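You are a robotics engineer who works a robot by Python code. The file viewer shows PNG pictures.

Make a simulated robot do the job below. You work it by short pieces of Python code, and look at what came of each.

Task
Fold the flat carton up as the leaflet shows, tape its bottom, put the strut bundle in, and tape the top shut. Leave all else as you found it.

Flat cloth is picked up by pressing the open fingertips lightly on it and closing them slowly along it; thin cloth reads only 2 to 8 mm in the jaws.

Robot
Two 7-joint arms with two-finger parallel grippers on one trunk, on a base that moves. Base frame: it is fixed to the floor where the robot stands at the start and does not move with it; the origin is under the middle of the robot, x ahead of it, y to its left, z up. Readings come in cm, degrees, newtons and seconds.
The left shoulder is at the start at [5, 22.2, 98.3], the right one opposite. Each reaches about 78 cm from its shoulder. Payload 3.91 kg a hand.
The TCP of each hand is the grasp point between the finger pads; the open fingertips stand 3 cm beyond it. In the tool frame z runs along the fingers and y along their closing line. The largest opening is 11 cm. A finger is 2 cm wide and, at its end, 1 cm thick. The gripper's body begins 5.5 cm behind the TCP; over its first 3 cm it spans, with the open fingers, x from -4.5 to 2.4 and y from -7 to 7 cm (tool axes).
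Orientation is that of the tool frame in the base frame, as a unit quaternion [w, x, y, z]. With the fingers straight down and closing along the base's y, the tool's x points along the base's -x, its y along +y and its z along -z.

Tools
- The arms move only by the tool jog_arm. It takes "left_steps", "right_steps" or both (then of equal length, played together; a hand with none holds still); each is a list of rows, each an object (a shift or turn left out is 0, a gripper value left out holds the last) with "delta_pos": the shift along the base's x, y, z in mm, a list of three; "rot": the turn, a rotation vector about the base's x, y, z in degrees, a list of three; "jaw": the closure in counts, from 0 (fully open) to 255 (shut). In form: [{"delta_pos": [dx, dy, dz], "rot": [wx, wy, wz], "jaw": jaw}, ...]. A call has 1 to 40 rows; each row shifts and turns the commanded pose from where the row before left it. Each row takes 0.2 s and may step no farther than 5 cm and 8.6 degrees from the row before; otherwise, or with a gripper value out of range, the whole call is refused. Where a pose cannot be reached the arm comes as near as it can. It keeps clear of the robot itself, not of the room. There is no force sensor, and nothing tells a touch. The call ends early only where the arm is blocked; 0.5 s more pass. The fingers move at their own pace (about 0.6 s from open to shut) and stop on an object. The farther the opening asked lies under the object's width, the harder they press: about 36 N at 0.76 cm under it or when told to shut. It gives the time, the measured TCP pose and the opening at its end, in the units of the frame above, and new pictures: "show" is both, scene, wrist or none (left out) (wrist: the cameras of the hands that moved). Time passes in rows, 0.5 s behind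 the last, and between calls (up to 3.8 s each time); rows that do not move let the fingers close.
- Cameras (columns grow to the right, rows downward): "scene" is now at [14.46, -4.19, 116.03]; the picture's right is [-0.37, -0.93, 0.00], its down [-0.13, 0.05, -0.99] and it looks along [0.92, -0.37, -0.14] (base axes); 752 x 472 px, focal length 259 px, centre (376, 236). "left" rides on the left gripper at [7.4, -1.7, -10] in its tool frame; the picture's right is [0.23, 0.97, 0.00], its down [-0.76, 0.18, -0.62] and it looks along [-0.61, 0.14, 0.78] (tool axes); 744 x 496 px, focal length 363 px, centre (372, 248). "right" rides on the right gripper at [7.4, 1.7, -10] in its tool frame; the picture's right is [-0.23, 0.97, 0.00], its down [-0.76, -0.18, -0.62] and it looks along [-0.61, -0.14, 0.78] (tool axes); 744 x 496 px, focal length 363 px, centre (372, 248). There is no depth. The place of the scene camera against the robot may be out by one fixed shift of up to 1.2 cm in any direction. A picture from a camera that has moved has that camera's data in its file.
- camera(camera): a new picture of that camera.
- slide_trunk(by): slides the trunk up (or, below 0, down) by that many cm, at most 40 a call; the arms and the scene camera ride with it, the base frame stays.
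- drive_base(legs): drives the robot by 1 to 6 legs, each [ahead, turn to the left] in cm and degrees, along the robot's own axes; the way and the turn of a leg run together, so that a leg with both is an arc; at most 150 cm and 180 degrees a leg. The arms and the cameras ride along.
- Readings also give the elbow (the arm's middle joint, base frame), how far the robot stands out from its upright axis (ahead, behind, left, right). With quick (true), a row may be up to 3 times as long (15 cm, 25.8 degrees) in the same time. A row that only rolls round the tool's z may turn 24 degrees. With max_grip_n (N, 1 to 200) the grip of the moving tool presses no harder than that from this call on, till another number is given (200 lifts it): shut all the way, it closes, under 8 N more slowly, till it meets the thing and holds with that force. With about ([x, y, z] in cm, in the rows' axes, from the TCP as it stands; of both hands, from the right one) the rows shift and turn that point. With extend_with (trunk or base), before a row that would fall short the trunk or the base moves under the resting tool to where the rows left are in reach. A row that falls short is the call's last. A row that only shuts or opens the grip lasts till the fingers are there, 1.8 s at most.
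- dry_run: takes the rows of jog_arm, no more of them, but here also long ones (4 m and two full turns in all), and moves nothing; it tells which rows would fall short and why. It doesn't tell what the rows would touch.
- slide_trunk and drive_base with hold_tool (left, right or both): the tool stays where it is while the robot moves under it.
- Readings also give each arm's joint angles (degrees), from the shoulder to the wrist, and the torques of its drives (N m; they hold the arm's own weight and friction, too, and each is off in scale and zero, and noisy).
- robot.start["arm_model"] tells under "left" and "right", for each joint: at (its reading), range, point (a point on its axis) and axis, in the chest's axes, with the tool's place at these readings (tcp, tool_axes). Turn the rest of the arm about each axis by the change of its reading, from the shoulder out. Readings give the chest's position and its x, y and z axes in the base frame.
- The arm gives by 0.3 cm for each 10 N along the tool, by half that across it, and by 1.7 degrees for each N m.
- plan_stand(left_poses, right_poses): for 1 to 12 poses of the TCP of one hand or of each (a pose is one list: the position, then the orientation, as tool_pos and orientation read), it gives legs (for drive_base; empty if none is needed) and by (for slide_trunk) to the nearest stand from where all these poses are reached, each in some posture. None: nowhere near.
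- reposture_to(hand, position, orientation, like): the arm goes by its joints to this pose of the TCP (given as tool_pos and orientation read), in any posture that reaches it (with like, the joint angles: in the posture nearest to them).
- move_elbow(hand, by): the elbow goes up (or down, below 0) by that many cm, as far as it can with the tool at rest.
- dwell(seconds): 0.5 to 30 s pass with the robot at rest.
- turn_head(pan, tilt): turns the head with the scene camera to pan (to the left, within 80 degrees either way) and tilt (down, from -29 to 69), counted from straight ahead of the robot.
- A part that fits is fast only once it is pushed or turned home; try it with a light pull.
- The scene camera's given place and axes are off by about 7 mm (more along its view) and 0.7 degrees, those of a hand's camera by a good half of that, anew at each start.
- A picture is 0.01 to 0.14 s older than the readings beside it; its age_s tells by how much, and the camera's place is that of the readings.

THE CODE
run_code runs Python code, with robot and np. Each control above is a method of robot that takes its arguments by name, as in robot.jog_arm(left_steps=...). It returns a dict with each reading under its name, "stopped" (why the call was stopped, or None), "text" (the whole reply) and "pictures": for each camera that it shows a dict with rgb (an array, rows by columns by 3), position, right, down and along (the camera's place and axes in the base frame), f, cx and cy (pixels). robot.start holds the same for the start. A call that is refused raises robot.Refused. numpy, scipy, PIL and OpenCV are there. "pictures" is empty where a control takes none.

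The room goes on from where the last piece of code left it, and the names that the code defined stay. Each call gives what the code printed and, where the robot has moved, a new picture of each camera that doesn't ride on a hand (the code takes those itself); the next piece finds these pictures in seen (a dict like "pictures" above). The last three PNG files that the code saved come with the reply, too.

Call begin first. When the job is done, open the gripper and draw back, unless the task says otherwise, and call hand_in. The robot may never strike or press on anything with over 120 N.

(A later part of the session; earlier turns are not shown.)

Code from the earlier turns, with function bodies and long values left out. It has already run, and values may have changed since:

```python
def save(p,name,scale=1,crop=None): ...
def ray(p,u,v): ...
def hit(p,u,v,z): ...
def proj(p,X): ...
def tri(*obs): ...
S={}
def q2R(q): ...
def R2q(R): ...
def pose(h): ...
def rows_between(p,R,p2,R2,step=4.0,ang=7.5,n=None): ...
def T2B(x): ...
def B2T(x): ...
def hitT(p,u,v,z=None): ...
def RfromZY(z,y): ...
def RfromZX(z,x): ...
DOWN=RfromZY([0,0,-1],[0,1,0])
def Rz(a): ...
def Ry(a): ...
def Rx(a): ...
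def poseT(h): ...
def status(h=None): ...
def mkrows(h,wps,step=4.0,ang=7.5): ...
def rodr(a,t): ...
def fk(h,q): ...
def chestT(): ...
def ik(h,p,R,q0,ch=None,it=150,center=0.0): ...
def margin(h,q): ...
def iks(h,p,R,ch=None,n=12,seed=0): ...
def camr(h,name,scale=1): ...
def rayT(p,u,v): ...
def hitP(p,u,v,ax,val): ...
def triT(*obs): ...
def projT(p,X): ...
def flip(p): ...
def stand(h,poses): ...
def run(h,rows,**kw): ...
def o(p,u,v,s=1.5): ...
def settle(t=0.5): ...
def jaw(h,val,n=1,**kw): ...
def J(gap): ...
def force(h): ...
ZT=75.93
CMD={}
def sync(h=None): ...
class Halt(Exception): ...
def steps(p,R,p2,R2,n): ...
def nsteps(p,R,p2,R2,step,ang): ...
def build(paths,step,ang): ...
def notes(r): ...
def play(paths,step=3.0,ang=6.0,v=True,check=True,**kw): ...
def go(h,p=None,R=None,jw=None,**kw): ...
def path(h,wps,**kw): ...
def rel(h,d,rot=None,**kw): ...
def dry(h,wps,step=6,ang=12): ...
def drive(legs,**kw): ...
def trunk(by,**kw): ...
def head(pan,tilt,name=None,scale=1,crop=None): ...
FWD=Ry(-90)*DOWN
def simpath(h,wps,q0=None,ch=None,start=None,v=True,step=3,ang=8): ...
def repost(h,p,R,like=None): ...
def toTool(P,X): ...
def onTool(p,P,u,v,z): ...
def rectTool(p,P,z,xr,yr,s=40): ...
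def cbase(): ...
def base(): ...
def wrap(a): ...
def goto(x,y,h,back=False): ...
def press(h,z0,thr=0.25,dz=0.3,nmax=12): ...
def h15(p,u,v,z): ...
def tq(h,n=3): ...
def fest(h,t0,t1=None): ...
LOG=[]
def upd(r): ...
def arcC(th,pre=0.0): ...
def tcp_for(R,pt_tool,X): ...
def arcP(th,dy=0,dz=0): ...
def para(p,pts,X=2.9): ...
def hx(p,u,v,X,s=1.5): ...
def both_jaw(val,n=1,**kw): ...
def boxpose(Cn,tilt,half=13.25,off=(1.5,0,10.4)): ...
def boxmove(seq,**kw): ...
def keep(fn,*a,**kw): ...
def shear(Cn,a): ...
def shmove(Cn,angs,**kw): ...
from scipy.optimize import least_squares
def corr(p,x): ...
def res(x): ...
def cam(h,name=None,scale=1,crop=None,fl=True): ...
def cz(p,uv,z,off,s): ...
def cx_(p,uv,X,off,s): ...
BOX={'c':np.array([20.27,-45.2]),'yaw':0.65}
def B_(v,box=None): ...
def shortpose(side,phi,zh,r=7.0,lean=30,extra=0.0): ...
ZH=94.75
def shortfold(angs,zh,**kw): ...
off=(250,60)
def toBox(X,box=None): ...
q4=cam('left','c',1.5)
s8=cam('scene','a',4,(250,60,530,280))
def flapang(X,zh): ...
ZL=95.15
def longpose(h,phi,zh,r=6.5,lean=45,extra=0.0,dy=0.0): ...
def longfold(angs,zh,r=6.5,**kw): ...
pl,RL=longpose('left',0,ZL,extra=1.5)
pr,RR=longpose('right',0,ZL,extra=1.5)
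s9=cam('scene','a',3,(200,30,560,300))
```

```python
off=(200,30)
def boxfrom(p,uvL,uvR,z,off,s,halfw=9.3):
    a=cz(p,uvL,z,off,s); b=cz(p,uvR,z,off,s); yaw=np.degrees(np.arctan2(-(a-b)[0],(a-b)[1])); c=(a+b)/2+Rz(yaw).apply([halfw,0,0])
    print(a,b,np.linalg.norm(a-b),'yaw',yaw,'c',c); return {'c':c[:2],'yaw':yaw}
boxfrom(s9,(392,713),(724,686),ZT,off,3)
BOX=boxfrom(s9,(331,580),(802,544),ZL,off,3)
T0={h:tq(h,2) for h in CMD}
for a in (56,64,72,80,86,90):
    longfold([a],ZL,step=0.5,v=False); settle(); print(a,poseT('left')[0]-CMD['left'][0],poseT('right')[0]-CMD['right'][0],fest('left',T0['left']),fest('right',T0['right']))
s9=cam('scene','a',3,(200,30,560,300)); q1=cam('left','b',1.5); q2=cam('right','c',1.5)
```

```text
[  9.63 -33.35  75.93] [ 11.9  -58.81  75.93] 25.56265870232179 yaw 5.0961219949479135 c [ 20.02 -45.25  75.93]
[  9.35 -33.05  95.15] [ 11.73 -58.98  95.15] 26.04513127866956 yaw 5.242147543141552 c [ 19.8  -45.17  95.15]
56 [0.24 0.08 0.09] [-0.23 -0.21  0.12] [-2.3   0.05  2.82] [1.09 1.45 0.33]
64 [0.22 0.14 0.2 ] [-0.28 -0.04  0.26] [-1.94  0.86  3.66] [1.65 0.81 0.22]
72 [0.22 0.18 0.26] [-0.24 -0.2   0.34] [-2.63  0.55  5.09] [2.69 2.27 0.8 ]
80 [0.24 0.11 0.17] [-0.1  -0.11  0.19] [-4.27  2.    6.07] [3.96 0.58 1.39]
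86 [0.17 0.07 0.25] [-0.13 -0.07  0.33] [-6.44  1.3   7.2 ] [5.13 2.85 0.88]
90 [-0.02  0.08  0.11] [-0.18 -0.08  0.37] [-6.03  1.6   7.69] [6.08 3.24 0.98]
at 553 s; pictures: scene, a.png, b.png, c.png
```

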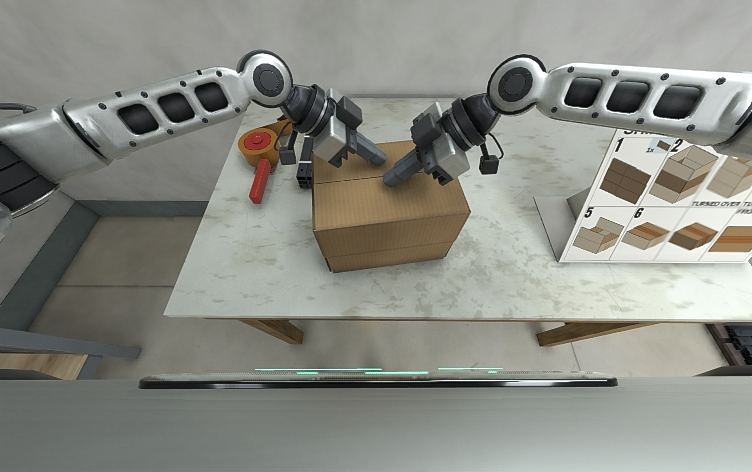

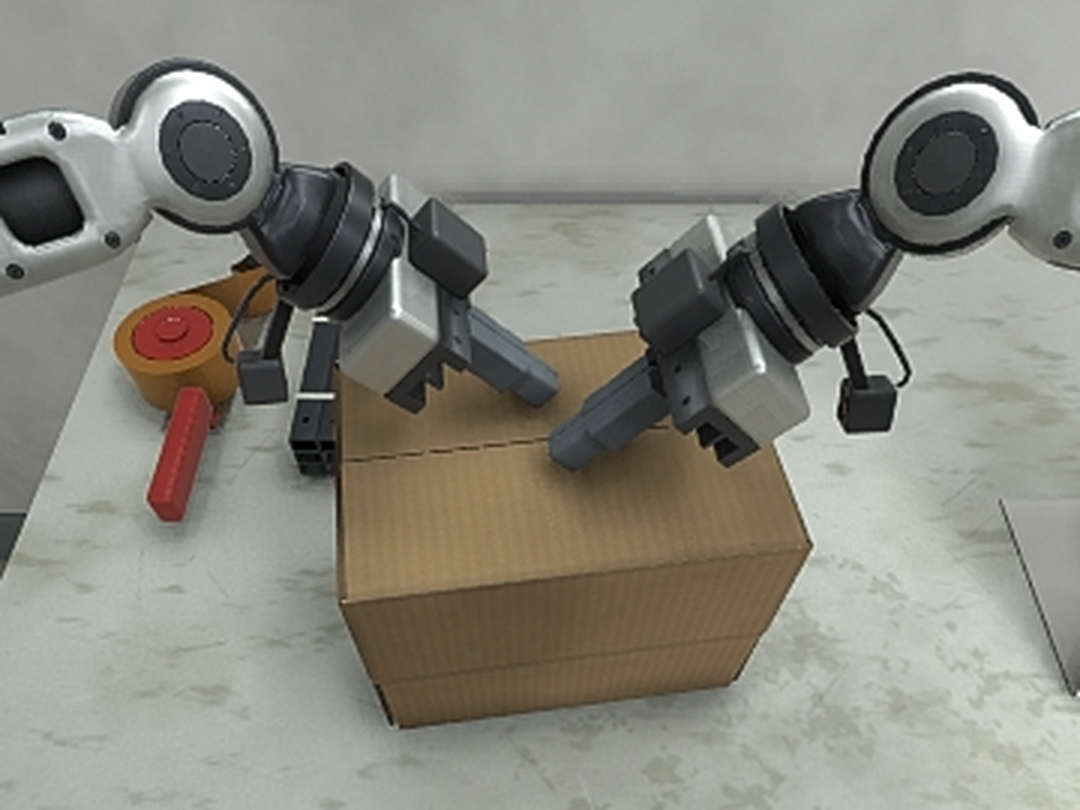

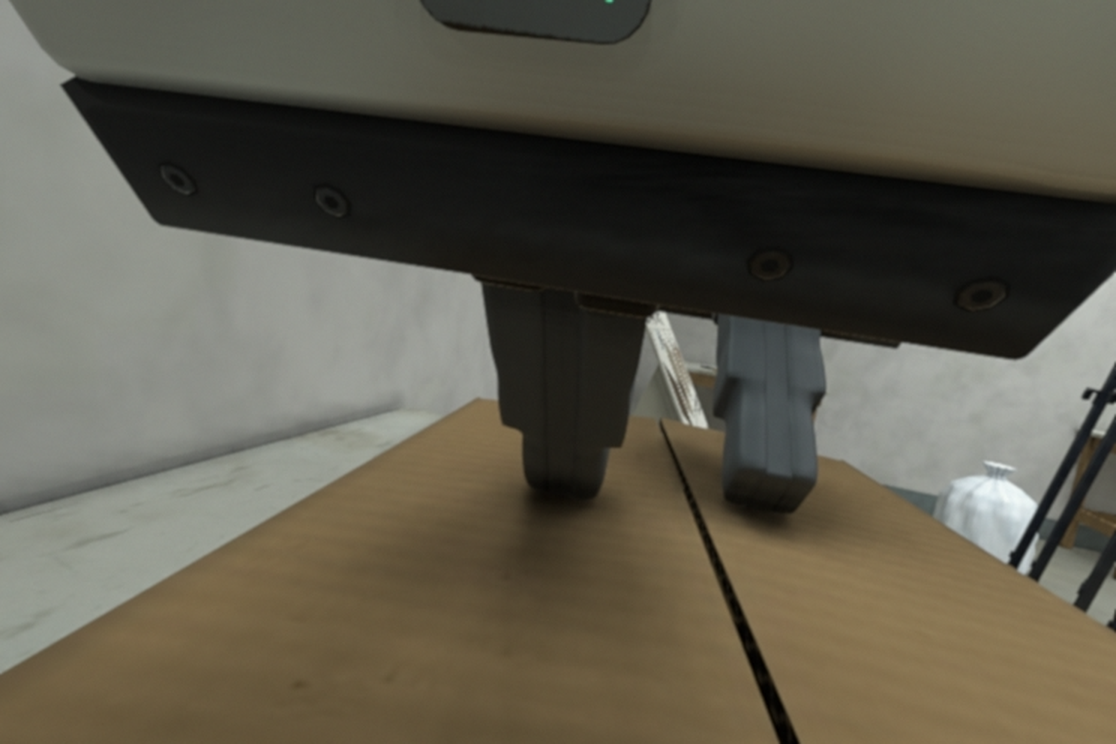

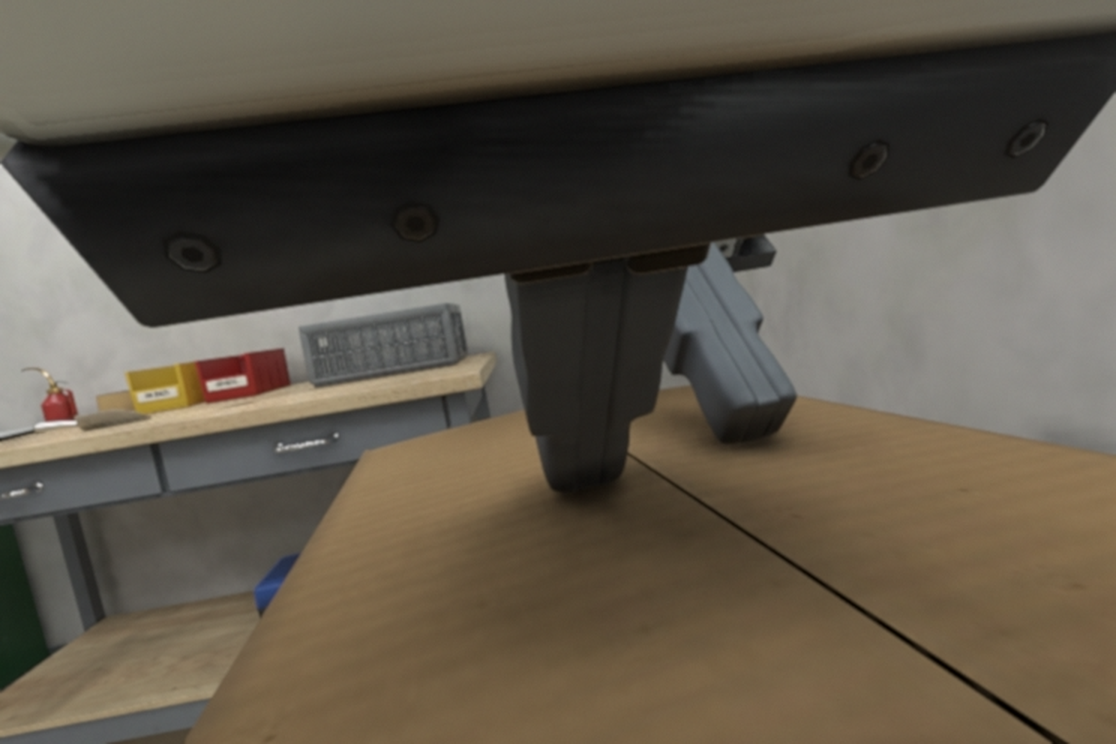

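```python
def wristreg(h,rec):
    x,M,pts,axs=fk(h,rec[h+'_joint angles']); g=np.array([0,0,-1.0])
    A=np.array([[ -axs[j]@np.cross(M[:,k],g) for k in range(3)] for j in (4,5,6)])
    return A,np.array(rec[h+'_joint torques'][4:7]),(x,M,pts,axs)
def fitw(h,recs):
    A=[];b=[]
    for r in recs:
        a,t,_=wristreg(h,r); A.append(np.c_[a,np.eye(3)]); b.append(t)
    A=np.vstack(A); b=np.concatenate(b)
    sol=least_squares(lambda x:A@x-b,np.zeros(6),loss='cauchy',f_scale=0.04); print(h,len(recs),sol.x,np.median(np.abs(sol.fun))); return sol.x
WM={h:fitw(h,LOG) for h in('left','right')}
def wforce(h,pt=(0,0,3),model=None,n=2,dirs=None):
    m=WM[h] if model is None else model; D=[]
    for i in range(n):
        settle(); a,t,(x,M,pts,axs)=wristreg(h,S); D.append(t-a@m[:3]-m[3:])
    d=np.mean(D,0); c,Rc=chestT(); X=x+M@np.array(pt,float)
    Jv=np.array([np.cross(axs[j],X-pts[j])/100 for j in (4,5,6)])@Rc.T
    if dirs is None: return d,Jv
    Dm=np.array(dirs,float).T
    return np.linalg.lstsq(Jv@Dm,-d,rcond=None)[0]
xb=Rz(8).apply([1,0,0])
for i in range(5):
    print(CMD['left'][0][2],poseT('left')[0],poseT('right')[0],wforce('left',dirs=[xb,[0,0,1]]),wforce('right',dirs=[xb,[0,0,1]],n=1))
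    if i<4: play({h:[(CMD[h][0]+[0,0,-0.15],None)] for h in CMD},v=False,check=False)
q1=cam('left','b',1.5); q2=cam('right','c',1.5); s9=cam('scene','a',3,(200,30,560,300))
```

```text
left 179 [-0.05 -0.01  0.93 -0.1  -0.12 -0.12] 0.06497023011442363
right 179 [-0.03 -0.04  0.7   0.05  0.03  0.03] 0.060034987852143465
98.2930717856869 [ 22.07 -42.75  98.4 ] [ 17.32 -47.59  98.66] [3.02 4.33] [-1.63  2.57]
98.1430717856869 [ 22.11 -42.77  98.26] [ 17.47 -47.65  98.37] [2.22 3.01] [-1.83  1.53]
97.9930717856869 [ 22.12 -42.86  98.22] [ 17.44 -47.52  98.26] [2.16 5.24] [-0.6   3.19]
97.84307178568689 [ 22.12 -42.86  98.19] [ 17.37 -47.66  98.13] [2.12 5.52] [-0.58  4.15]
97.69307178568688 [ 22.11 -42.86  98.18] [ 17.37 -47.67  98.12] [0.34 8.14] [0.21 6.34]
at 562 s; pictures: scene, b.png, c.png, a.png
```

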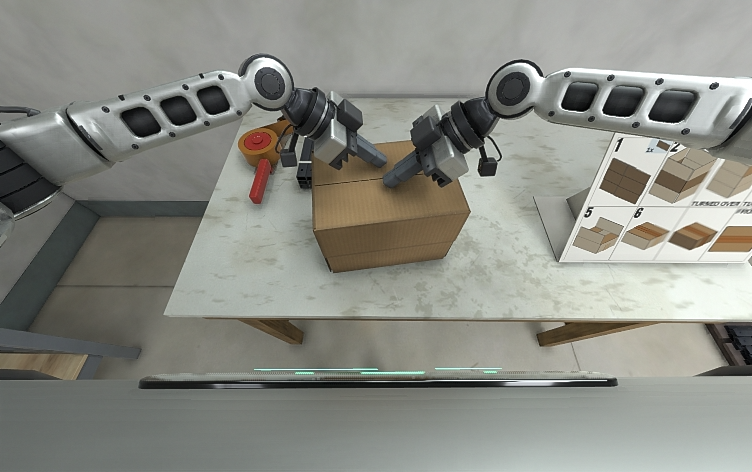

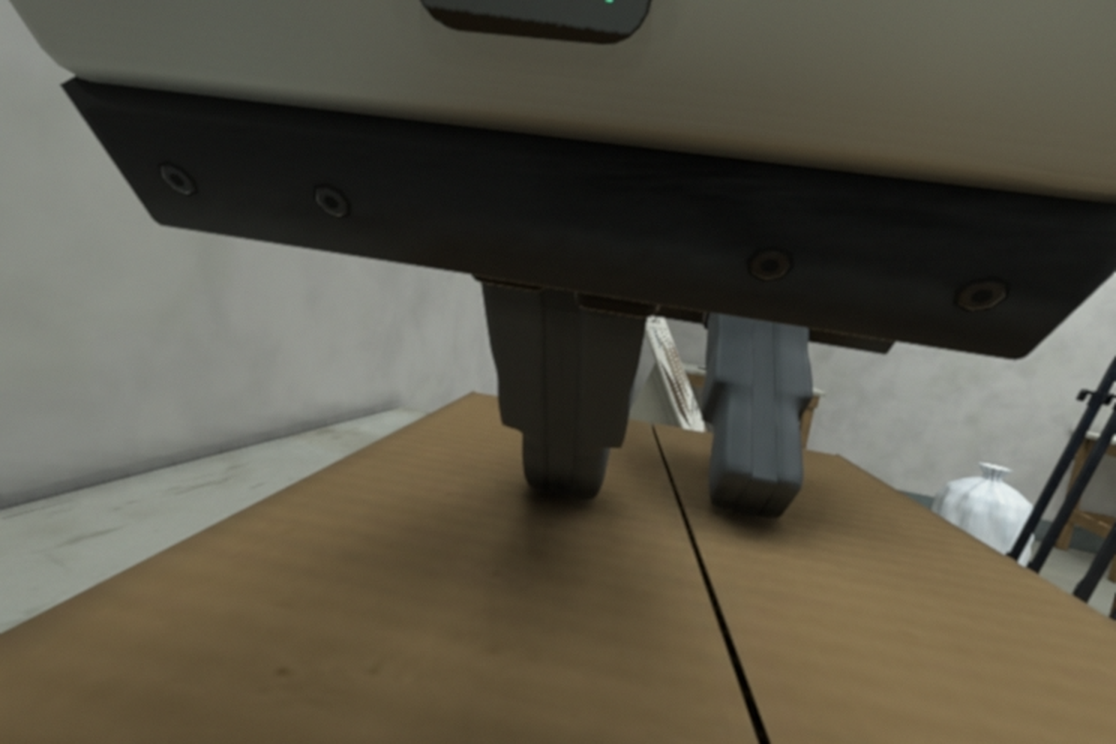

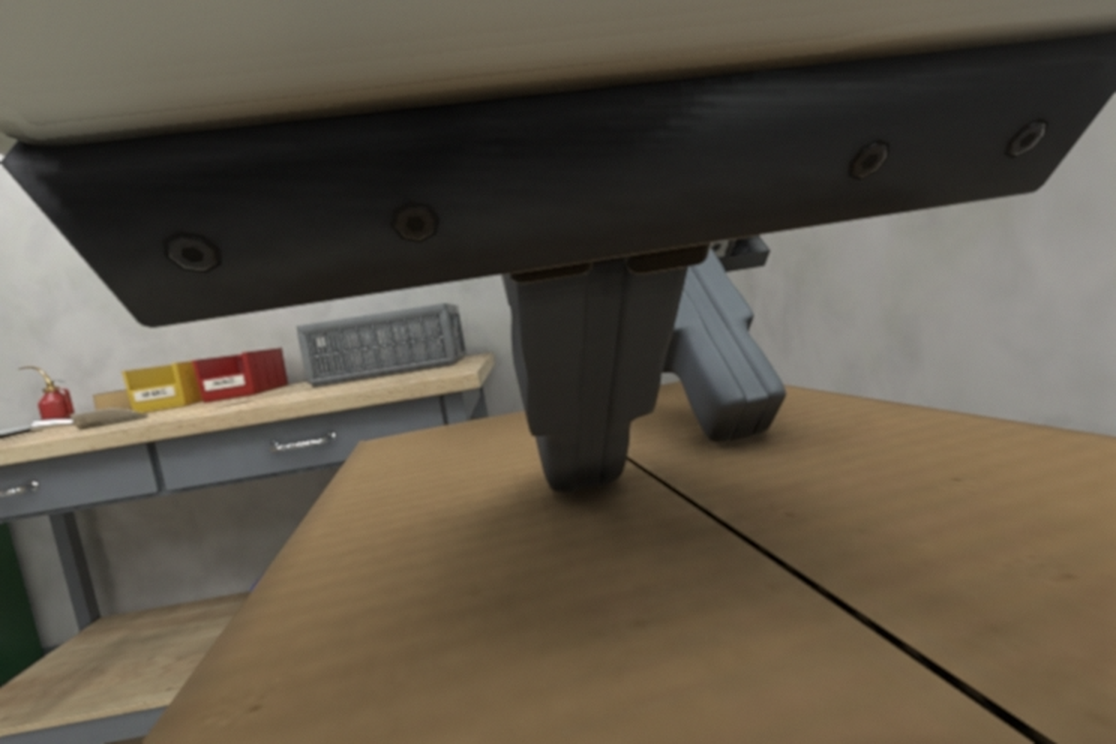

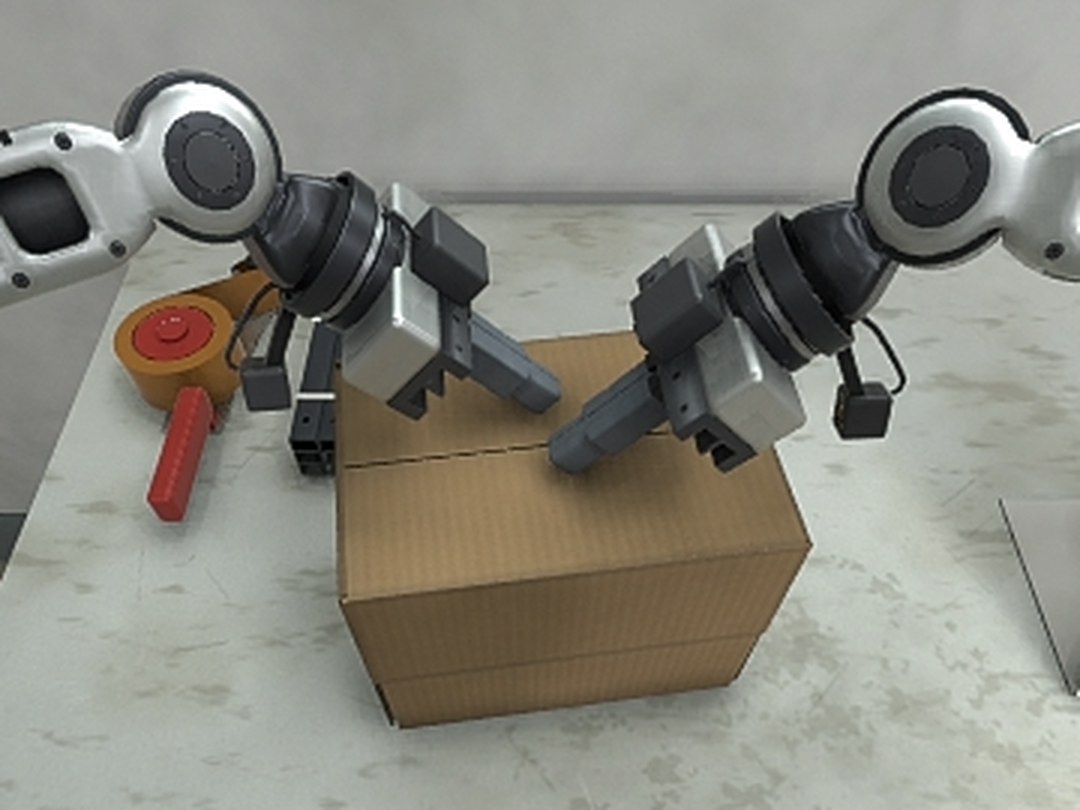

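```python
for i in range(3): settle(30)
for i in range(4):
    play({h:[(CMD[h][0]+[0,0,0.5],None)] for h in CMD},v=False,check=False)
    print(poseT('left')[0],poseT('right')[0],wforce('left',dirs=[xb,[0,0,1]]),wforce('right',dirs=[xb,[0,0,1]],n=1))
play({h:[(CMD[h][0]+[0,0,2],None)] for h in CMD},v=False,check=False); settle()
q1=cam('left','b',1.5); q2=cam('right','c',1.5); s9=cam('scene','a',3,(200,30,560,300))
```

```text
[ 22.05 -42.79  98.27] [ 17.39 -47.74  98.33] [-1.11  2.91] [0.71 1.85]
[ 21.95 -42.77  98.46] [ 17.39 -47.67  98.7 ] [0.25 2.82] [-0.89  1.41]
[ 22.09 -42.75  98.92] [ 17.35 -47.65  99.25] [0.48 0.54] [-1.14  0.38]
[ 22.08 -42.77  99.4 ] [ 17.38 -47.59  99.75] [0.33 0.31] [-1.03  0.12]
at 662 s; pictures: scene, b.png, c.png, a.png
```

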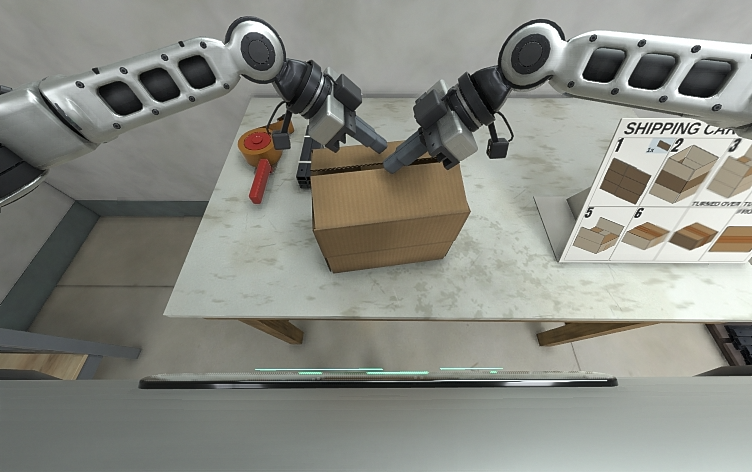

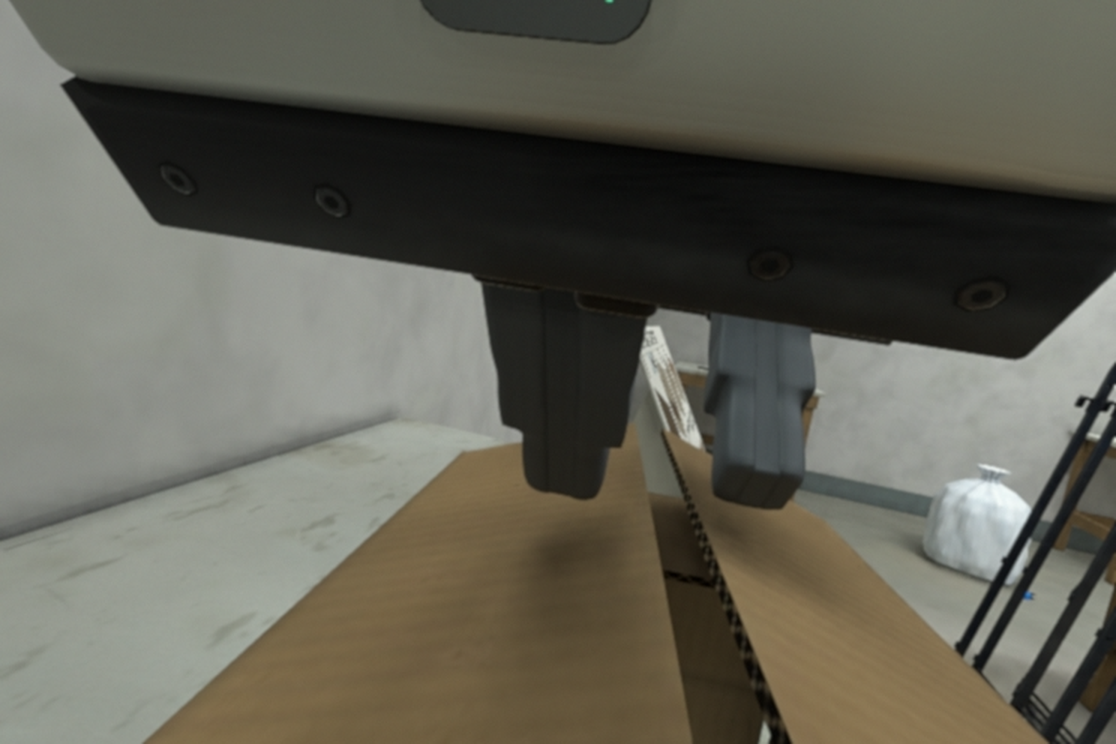

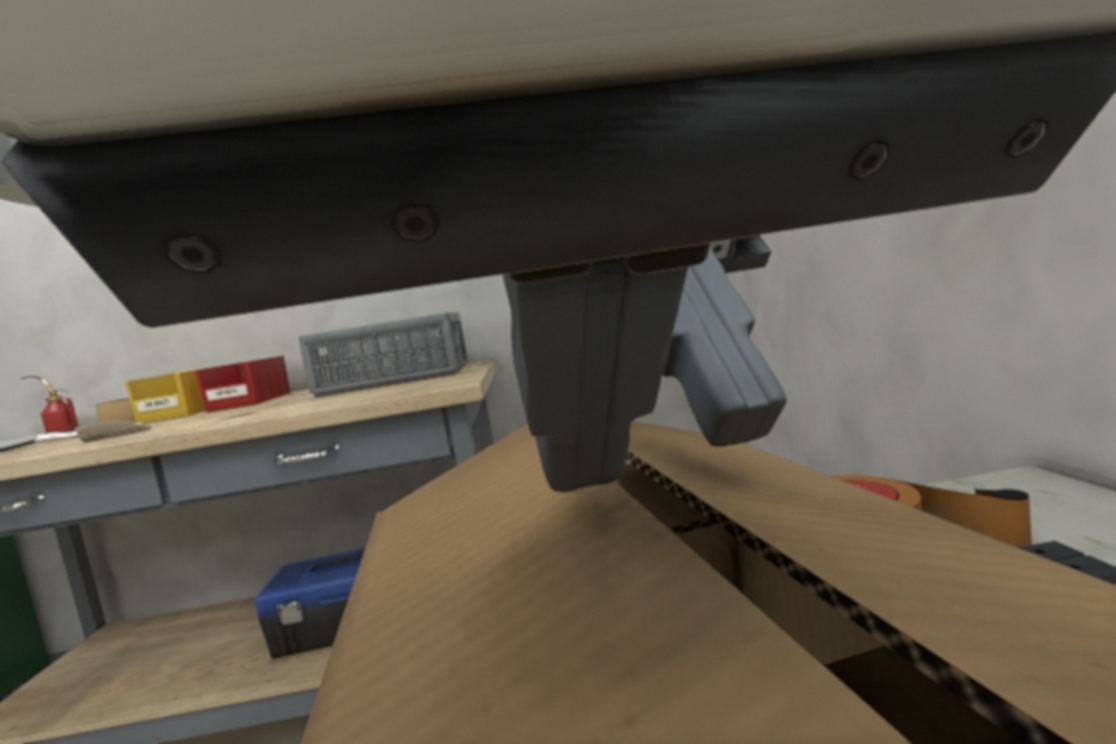

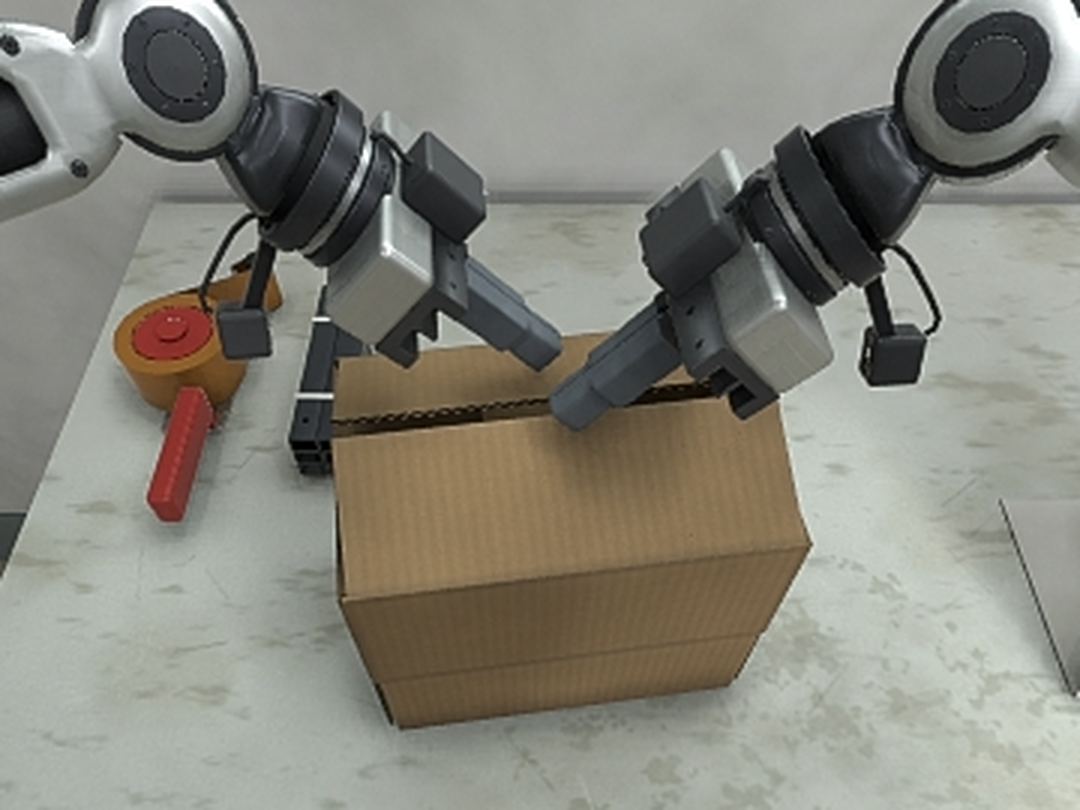

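```python
def segd(a,b,c,d):
    u=b-a;v=d-c;w=a-c;A=u@u+1e-9;Bq=u@v;Cq=v@v+1e-9;D=u@w;E=v@w;den=A*Cq-Bq*Bq
    s=np.clip((Bq*E-Cq*D)/den,0,1) if den>1e-9 else 0.
    t=np.clip((Bq*s+E)/Cq,0,1); s=np.clip((Bq*t-D)/A,0,1); t=np.clip((Bq*s+E)/Cq,0,1)
    return np.linalg.norm(w+s*u-t*v)
GF=20.3
def caps(h,p,R,pts,gun=False,gap=3):
    W=lambda v:np.array(p)+R.apply(v); sy=-1.7 if h=='left' else 1.7; g=gap/2+0.7
    C={'up':(pts[1],pts[3],5.8),'fore':(pts[3],pts[5],4.8),'wrist':(pts[5],W([0,0,-13]),4.6),'body':(W([0,-4.5,-8.5]),W([0,4.5,-8.5]),3.6),'block':(W([-3,-1.5,-8]),W([-3,1.5,-8]),2.6),
       'cam':(W([7.8,sy,-10.5]),W([7.8,sy,-10.5]),2.8),'f1':(W([0,g,-5]),W([0,g,2]),1.3),'f2':(W([0,-g,-5]),W([0,-g,2]),1.3)}
    if gun:
        C['handle']=(W([9,0,0]),W([-3,0,0]),1.8)
        for i,a in enumerate(np.arange(0,360,45)): 
            c=np.array([-(GF-10.7)+3.6*np.cos(np.radians(a)),2.2+3.6*np.sin(np.radians(a)),0]); C['roll%d'%i]=(W(c+[0,0,-1.0]),W(c+[0,0,1.3]),2.0)
        C['roller']=(W([-GF,-3.95,-1.2]),W([-GF,-3.95,2.0]),1.3); C['nose']=(W([-GF+2,-2,-1]),W([-GF+2,-2,1.8]),1.5)
    return C
def mind(A,Bc):
    return min((round(segd(a[0],a[1],b[0],b[1])-a[2]-b[2],1),ka,kb) for ka,a in A.items() for kb,b in Bc.items())
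def bodycaps(ch):
    c,Rc=ch; W=lambda v:c+Rc@np.array(v,float)
    return {'chest':(W([2,-8,-4]),W([2,8,-4]),11),'head':(W([6,0,16]),W([6,0,20]),11)}
def gunpose(box,s,z,al,lat=0.0):
    # roller centre at seam coordinate s (box +Y), height z; handle pitch al
    R=Rz(box['yaw'])*Rx(90+al)*FWD
    return B_([lat,s,z],box)-R.apply(RC),R
RC=np.array([-GF,-3.95,0.3])
def helppose(box,t,s,ztop,yawH,lean):
    R=Rz(box['yaw']+yawH)*Ry(-lean)*DOWN
    return B_([t,s,ztop],box)-R.apply([0.9,0,2.95]),R
print(gunpose({'c':[0,0],'yaw':0},0,0,90)[1].as_matrix(),gunpose({'c':[0,0],'yaw':0},0,0,0)[1].as_matrix())
def evalplan(box,ch,ztop,yH1=135,yH2=170,l1=40,l2=40,v=False):
    G=[(-14.55,ztop-5,85),(-14.55,ztop,85),(-13,ztop+1.2,85),(-6,ztop+1.2,80),(-6,ztop+1.2,45),(0,ztop+1.2,40),(13.3,ztop+1.2,35),(14.55,ztop-5,30),(14.55,ztop-5,55)]
    H1=helppose(box,0,9,ztop,yH1,l1); H2=helppose(box,5.5,-2,ztop,yH2,l2)
    qh=[ik('right',*H,[90,40,-95,85,110,-60,-50],ch,it=60,center=0.4) for H in (H1,H2)]
    q=[100,20,-95,100,20,-80,-60]; out=[]
    for i,g in enumerate(G):
        P=gunpose(box,*g); q,e,pts=ik('left',*P,q,ch,it=60,center=0.4); A=caps('left',*P,pts,True,2.2)
        d=[mind(A,caps('right',*(H1,H2)[k],qh[k][2],gap=(3,5)[k])) for k in ([0] if i<3 else [0,1] if i==3 else [1])]
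        db=mind({k:x for k,x in A.items() if k!='up'},bodycaps(ch)); out.append((e,margin('left',q).min(),min(d)[0],db[0]))
        if v: print(g,'e%.1f'%e,np.round(q),d,db)
    out=np.array(out)
    if v: print([(np.round(x[0]),round(x[1],1),np.round(x[2][3])) for x in qh])
    return out[:,0].max(),out[:,1].min(),out[:,2].min(),out[:,3].min(),max(x[1] for x in qh),min(margin('right',x[0]).min() for x in qh)
for yaw in (-60,-45,-30,-15):
  for bx,by in ((44,-6),(48,-6),(48,0),(52,-6),(48,-12)):
    ch=(np.array([0,0,116.]),np.eye(3)); print(yaw,bx,by,np.round(evalplan({'c':[bx,by],'yaw':yaw},ch,95.4),1))
```

```text
[[-0.  0.  1.]
 [ 0. -1.  0.]
 [ 1.  0.  0.]] [[-0.  0.  1.]
 [ 1.  0.  0.]
 [-0.  1.  0.]]
-60 44 -6 [ 0.   6.2  0.7  2.1  0.  32.3]
-60 48 -6 [ 3.8  0.   0.7  6.1  0.  28.6]
-60 48 0 [ 3.5  0.   0.7  6.1  0.  31.5]
-60 52 -6 [ 5.6 15.   0.7 10.1  0.  24.5]
-60 48 -12 [ 3.6  0.   0.7  6.1  0.  24.9]
-45 44 -6 [ 0.  13.8  0.7  0.8  0.  22.2]
-45 48 -6 [ 0.  20.7 -0.3  4.8  0.  17.8]
-45 48 0 [ 0.  10.6  0.7  4.8  0.  20.4]
-45 52 -6 [ 0.  26.9 -3.9  8.8  0.  11.5]
-45 48 -12 [ 0.  15.2 -2.4  4.9  0.  14.5]
-30 44 -6 [ 0.  10.5 -3.7  1.4  0.  12.7]
-30 48 -6 [ 0.  14.2 -6.3  5.3  0.   6. ]
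-30 48 0 [ 0.  16.2 -5.7  5.2  0.   7.2]
-30 52 -6 [ 0.  16.7 -6.3  9.3  2.1  1.5]
-30 48 -12 [ 0.   3.5 -6.8  6.8  0.   3.4]
-15 44 -6 [ 0.   1.1 -6.7  5.2  0.   3.1]
-15 48 -6 [ 0.   3.9 -7.2  8.7  1.4  0. ]
-15 48 0 [ 0.  13.8 -6.9  7.5  2.2  0.2]
-15 52 -6 [ 0.   5.5 -8.4 12.1  4.6  0. ]
-15 48 -12 [ 7.5  0.  -7.8 10.9  1.1  0. ]
at 662 s; pictures: none, as the robot has not moved
```

```python
for hz in (112,118,122):
    ch=(np.array([0,0,float(hz)]),np.eye(3)); print(hz); evalplan({'c':[46,-5],'yaw':-48},ch,95.4,yH1=145,yH2=170,v=True)
```

```text
112
(-14.55, 90.4, 85) e0.0 [ 89.   6. -92. 129.  -2. -75. -84.] [(np.float64(1.9), 'roll1', 'up')] (np.float64(3.1), 'fore', 'chest')
(-14.55, 95.4, 85) e0.0 [ 97.   6. -86. 129.   9. -75. -84.] [(np.float64(0.3), 'roll2', 'up')] (np.float64(3.3), 'fore', 'head')
(-13, 96.60000000000001, 85) e0.0 [ 99.  10. -85. 129.  11. -71. -84.] [(np.float64(1.6), 'roll2', 'up')] (np.float64(3.4), 'fore', 'head')
(-6, 96.60000000000001, 80) e0.0 [ 93.  26. -81. 128.  13. -55. -87.] [(np.float64(3.0), 'roll2', 'fore'), (np.float64(0.7), 'roller', 'f1')] (np.float64(9.5), 'fore', 'head')
(-6, 96.60000000000001, 45) e0.0 [ 77.  40. -71. 118.  19. -31. -72.] [(np.float64(0.7), 'roller', 'f1')] (np.float64(19.5), 'fore', 'chest')
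(0, 96.60000000000001, 40) e0.0 [ 79.  45. -75. 107.  29. -16. -75.] [(np.float64(1.8), 'roller', 'f2')] (np.float64(23.9), 'fore', 'chest')
(13.3, 96.60000000000001, 35) e0.0 [ 93.  43. -97.  75.  16.  17. -47.] [(np.float64(10.3), 'roller', 'f2')] (np.float64(26.6), 'fore', 'chest')
(14.55, 90.4, 30) e0.0 [ 77.  40. -83.  65.   3.  24. -43.] [(np.float64(12.5), 'nose', 'f2')] (np.float64(25.6), 'fore', 'chest')
(14.55, 90.4, 55) e0.0 [ 82.  46. -83.  87. -11.   7. -50.] [(np.float64(9.9), 'roll3', 'f2')] (np.float64(26.5), 'fore', 'chest')
[(array([ 78.,  21., -67.,  70., 104., -78., -52.]), np.float64(0.0), array([ 33., -31., 107.])), (array([ 81.,  33., -73.,  70., 119., -95., -82.]), np.float64(0.0), array([ 31., -37., 109.]))]
118
(-14.55, 90.4, 85) e0.0 [ 72.   7. -94. 127. -16. -72. -91.] [(np.float64(2.5), 'f1', 'fore')] (np.float64(3.1), 'fore', 'chest')
(-14.55, 95.4, 85) e0.0 [ 78.   6. -87. 129.  -6. -74. -94.] [(np.float64(1.3), 'roll2', 'up')] (np.float64(3.0), 'fore', 'chest')
(-13, 96.60000000000001, 85) e0.0 [ 81.   9. -86. 130.  -3. -72. -93.] [(np.float64(2.0), 'roll2', 'up')] (np.float64(4.3), 'fore', 'chest')
(-6, 96.60000000000001, 80) e0.0 [ 79.  26. -82. 129.   1. -54. -90.] [(np.float64(2.7), 'roll1', 'fore'), (np.float64(0.7), 'roller', 'f1')] (np.float64(10.8), 'fore', 'chest')
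(-6, 96.60000000000001, 45) e0.0 [ 65.  39. -70. 118.   8. -28. -71.] [(np.float64(0.7), 'roller', 'f1')] (np.float64(19.0), 'fore', 'chest')
(0, 96.60000000000001, 40) e0.0 [ 68.  44. -72. 106.  15. -12. -70.] [(np.float64(1.8), 'roller', 'f2')] (np.float64(23.4), 'fore', 'chest')
(13.3, 96.60000000000001, 35) e0.0 [ 81.  42. -87.  73.  10.  18. -52.] [(np.float64(10.3), 'roller', 'f2')] (np.float64(26.1), 'fore', 'chest')
(14.55, 90.4, 30) e0.0 [ 68.  36. -76.  59.   2.  28. -50.] [(np.float64(12.5), 'nose', 'f2')] (np.float64(24.7), 'fore', 'chest')
(14.55, 90.4, 55) e0.0 [ 69.  43. -74.  84. -11.   9. -60.] [(np.float64(9.9), 'roll3', 'f2')] (np.float64(25.8), 'fore', 'chest')
[(array([ 71.,  20., -68.,  69., 100., -74., -56.]), np.float64(0.0), array([ 32., -31., 110.])), (array([ 74.,  32., -72.,  69., 114., -91., -86.]), np.float64(0.0), array([ 30., -36., 112.]))]
122
(-14.55, 90.4, 85) e0.0 [ 62.   9. -95. 125. -25. -67. -94.] [(np.float64(2.0), 'f1', 'fore')] (np.float64(4.1), 'fore', 'chest')
(-14.55, 95.4, 85) e0.0 [ 66.   7. -88. 128. -15. -71. -99.] [(np.float64(1.9), 'roll1', 'up')] (np.float64(3.0), 'fore', 'chest')
(-13, 96.60000000000001, 85) e0.0 [ 69.  10. -87. 129. -12. -69. -98.] [(np.float64(2.0), 'roll1', 'fore')] (np.float64(4.0), 'fore', 'chest')
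(-6, 96.60000000000001, 80) e0.0 [ 70.  26. -82. 128.  -7. -52. -92.] [(np.float64(2.4), 'roll1', 'fore'), (np.float64(0.7), 'roller', 'f1')] (np.float64(10.6), 'fore', 'chest')
(-6, 96.60000000000001, 45) e0.0 [ 58.  39. -69. 116.  -0. -25. -69.] [(np.float64(0.7), 'roller', 'f1')] (np.float64(19.0), 'fore', 'chest')
(0, 96.60000000000001, 40) e0.0 [ 61.  43. -70. 104.   5. -10. -66.] [(np.float64(1.8), 'roller', 'f2')] (np.float64(23.3), 'fore', 'chest')
(13.3, 96.60000000000001, 35) e0.0 [ 71.  41. -79.  71.   4.  20. -52.] [(np.float64(10.3), 'roller', 'f2')] (np.float64(25.5), 'fore', 'chest')
(14.55, 90.4, 30) e0.0 [ 62.  33. -71.  53.  -2.  31. -52.] [(np.float64(12.5), 'nose', 'f2')] (np.float64(23.9), 'fore', 'chest')
(14.55, 90.4, 55) e0.0 [ 60.  41. -68.  82. -14.  12. -63.] [(np.float64(9.9), 'roll3', 'f2')] (np.float64(25.0), 'fore', 'chest')
[(array([ 67.,  19., -68.,  67.,  98., -72., -59.]), np.float64(0.0), array([ 32., -30., 112.])), (array([ 70.,  31., -72.,  67., 111., -89., -89.]), np.float64(0.0), array([ 30., -36., 114.]))]
at 662 s; pictures: none, as the robot has not moved
```

```python
def evalplan(box,ch,ztop,yH1=135,yH2=170,l1=40,l2=40,v=False,a0=74):
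    G=[(-14.55,ztop-4.5,a0),(-14.55,ztop,a0),(-13,ztop+1.2,a0),(-7,ztop+1.2,a0),(-7,ztop+1.2,45),(0,ztop+1.2,40),(13.3,ztop+1.2,35),(14.55,ztop-5,30),(14.55,ztop-5,55)]
    H1=helppose(box,0,9,ztop,yH1,l1); H2=helppose(box,6,-2,ztop,yH2,l2)
    qh=[ik('right',*H,[90,40,-95,85,110,-60,-50],ch,it=60,center=0.4) for H in (H1,H2)]
    q=[100,20,-95,100,20,-80,-60]; out=[]
    for i,g in enumerate(G):
        P=gunpose(box,*g); q,e,pts=ik('left',*P,q,ch,it=60,center=0.4); A=caps('left',*P,pts,True,2.2)
        d=[mind(A,{kk:x for kk,x in caps('right',*(H1,H2)[k],qh[k][2],gap=(3,5)[k]).items() if kk not in('f1','f2')}) for k in ([0] if i<3 else [0,1] if i==3 else [1])]
        db=mind({k:x for k,x in A.items() if k!='up'},bodycaps(ch)); out.append((e,margin('left',q).min(),min(d)[0],db[0]))
        if v: print(g,'e%.1f'%e,np.round(q),d,db)
    out=np.array(out)
    if v: print([(np.round(x[0]),round(x[1],1),np.round(x[2][3])) for x in qh])
    return out[:,0].max(),out[:,1].min(),out[:,2].min(),out[:,3].min(),max(x[1] for x in qh),min(margin('right',x[0]).min() for x in qh)
for yaw in (-58,-50,-42):
  for bx,by in ((42,-2),(45,-2),(42,4),(45,4),(45,8)):
    ch=(np.array([0,0,118.]),np.eye(3)); print(yaw,bx,by,np.round(evalplan({'c':[bx,by],'yaw':yaw},ch,95.4,yH1=148),1))
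```

```text
-58 42 -2 [ 0.2  0.   3.3  3.3  0.  35.5]
-58 45 -2 [ 0.   4.5  3.3  6.3  0.  32.7]
-58 42 4 [ 3.2  0.   3.3  6.3  0.  38. ]
-58 45 4 [ 0.9  0.   3.3  7.1  0.  34. ]
-58 45 8 [ 1.9  0.   3.3  9.3  0.  27.1]
-50 42 -2 [ 0.   2.5  3.3  2.1  0.  29.9]
-50 45 -2 [ 0.   6.9  3.3  5.1  0.  27. ]
-50 42 4 [ 2.9  0.   3.3  4.   0.  32.3]
-50 45 4 [ 0.5  0.   3.3  5.3  0.  29.4]
-50 45 8 [ 2.2  0.   3.3  7.5  0.  23. ]
-42 42 -2 [ 0.   5.4  2.6  1.4  0.  24.6]
-42 45 -2 [ 0.  10.4  1.2  4.4  0.  21.5]
-42 42 4 [ 1.5  0.   3.3  1.8  0.  26.8]
-42 45 4 [ 0.   1.7  1.9  4.4  0.  23.6]
-42 45 8 [ 1.6  0.   1.9  5.3  0.  18.5]
at 662 s; pictures: none, as the robot has not moved
```

```python
play({'left':[([19,-26,104],Rz(-82)*Ry(-45)*DOWN,J(8))],'right':[([21,-65,104],Rz(98)*Ry(-45)*DOWN,J(8))]},v=False); settle()
s9=head(0,57,'a',5,(280,110,500,290))
```

```text
at 665 s; pictures: scene, a.png
```

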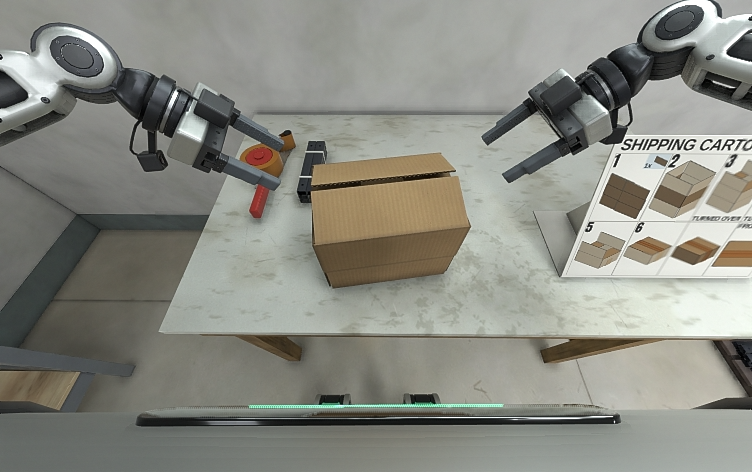

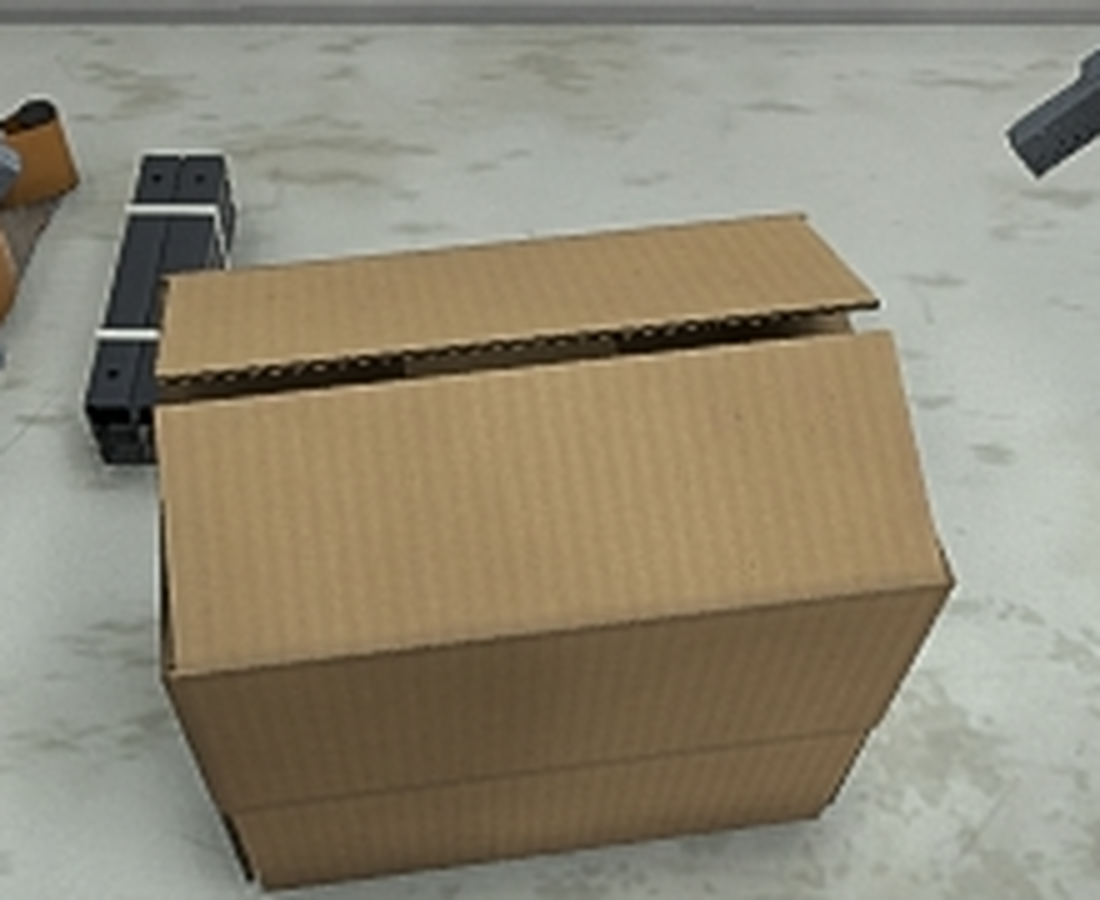

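```python
off=(280,110)
def box4(p,uvs,z,off,s):
    # near-left, near-right, far-right, far-left (box axes)
    Q=np.array([cz(p,uv,z,off,s) for uv in uvs]); a=(Q[0]-Q[1])+(Q[3]-Q[2]); b=(Q[3]-Q[0])+(Q[2]-Q[1])
    yaw=np.degrees(np.arctan2(-a[0],a[1])); yb=np.degrees(np.arctan2(b[1],b[0]))
    print(Q.mean(0),'yaw %.1f %.1f  L %.2f W %.2f'%(yaw,yb,np.linalg.norm(a)/2,np.linalg.norm(b)/2)); return {'c':Q.mean(0)[:2],'yaw':yaw}
BOX=box4(s9,[(167,678),(953,583),(806,214),(164,276)],95.2,off,5)
def sqpose(h,box,z,d,lean=50):
    s=1 if h=='left' else -1; R=Rz(box['yaw']-90*s)*Ry(-lean)*DOWN
    return B_([0,s*(13.35+d),z],box)-R.apply([-0.9,0,2.95]),R
def sq(box,z,d,**kw): return play({h:[sqpose(h,box,z,d)] for h in('left','right')},**kw)
sq(BOX,100,3,v=False); sq(BOX,91,2,v=False); sq(BOX,91,0.4,step=0.5)
yb=Rz(BOX['yaw']).apply([0,1,0]); settle(); T0={h:tq(h,2) for h in CMD}
for d in (0.2,0.05,-0.1,-0.25,-0.4):
    sq(BOX,91,d,v=False); settle(); fl=fest('left',T0['left']); fr=fest('right',T0['right']); print(d,fl,fr)
    if fl@yb>3.5 and fr@yb<-3.5: break
cam('left','b',1.5); cam('right','c',1.5)
```

```text
[ 19.07 -45.36  95.2 ] yaw 8.1 7.8  L 26.03 W 18.57
left p [ 16.64 -28.91  92.16] z [ 0.11 -0.76 -0.64] y [0.99 0.14 0.  ] gap 8.01 q [50.0, 60.2, -73.8, 104.1, 111.0, -42.9, -63.1] elb [ -6.74   3.35 111.69]
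right p [ 21.31 -61.89  92.1 ] z [-0.11  0.76 -0.64] y [-0.99 -0.14 -0.  ] gap 8.01 q [65.3, 52.6, -86.9, 81.1, 131.3, -61.1, -90.7] elb [ -1.22 -88.47 113.97]
0.2 [-0.27  0.84  0.47] [ 0.1   0.21 -0.04]
0.05 [-0.01  0.75 -0.31] [-0.11 -0.55 -0.11]
-0.1 [-0.61  4.11  0.14] [ 0.57 -4.3   0.55]
at 674 s; pictures: scene, b.png, c.png
```

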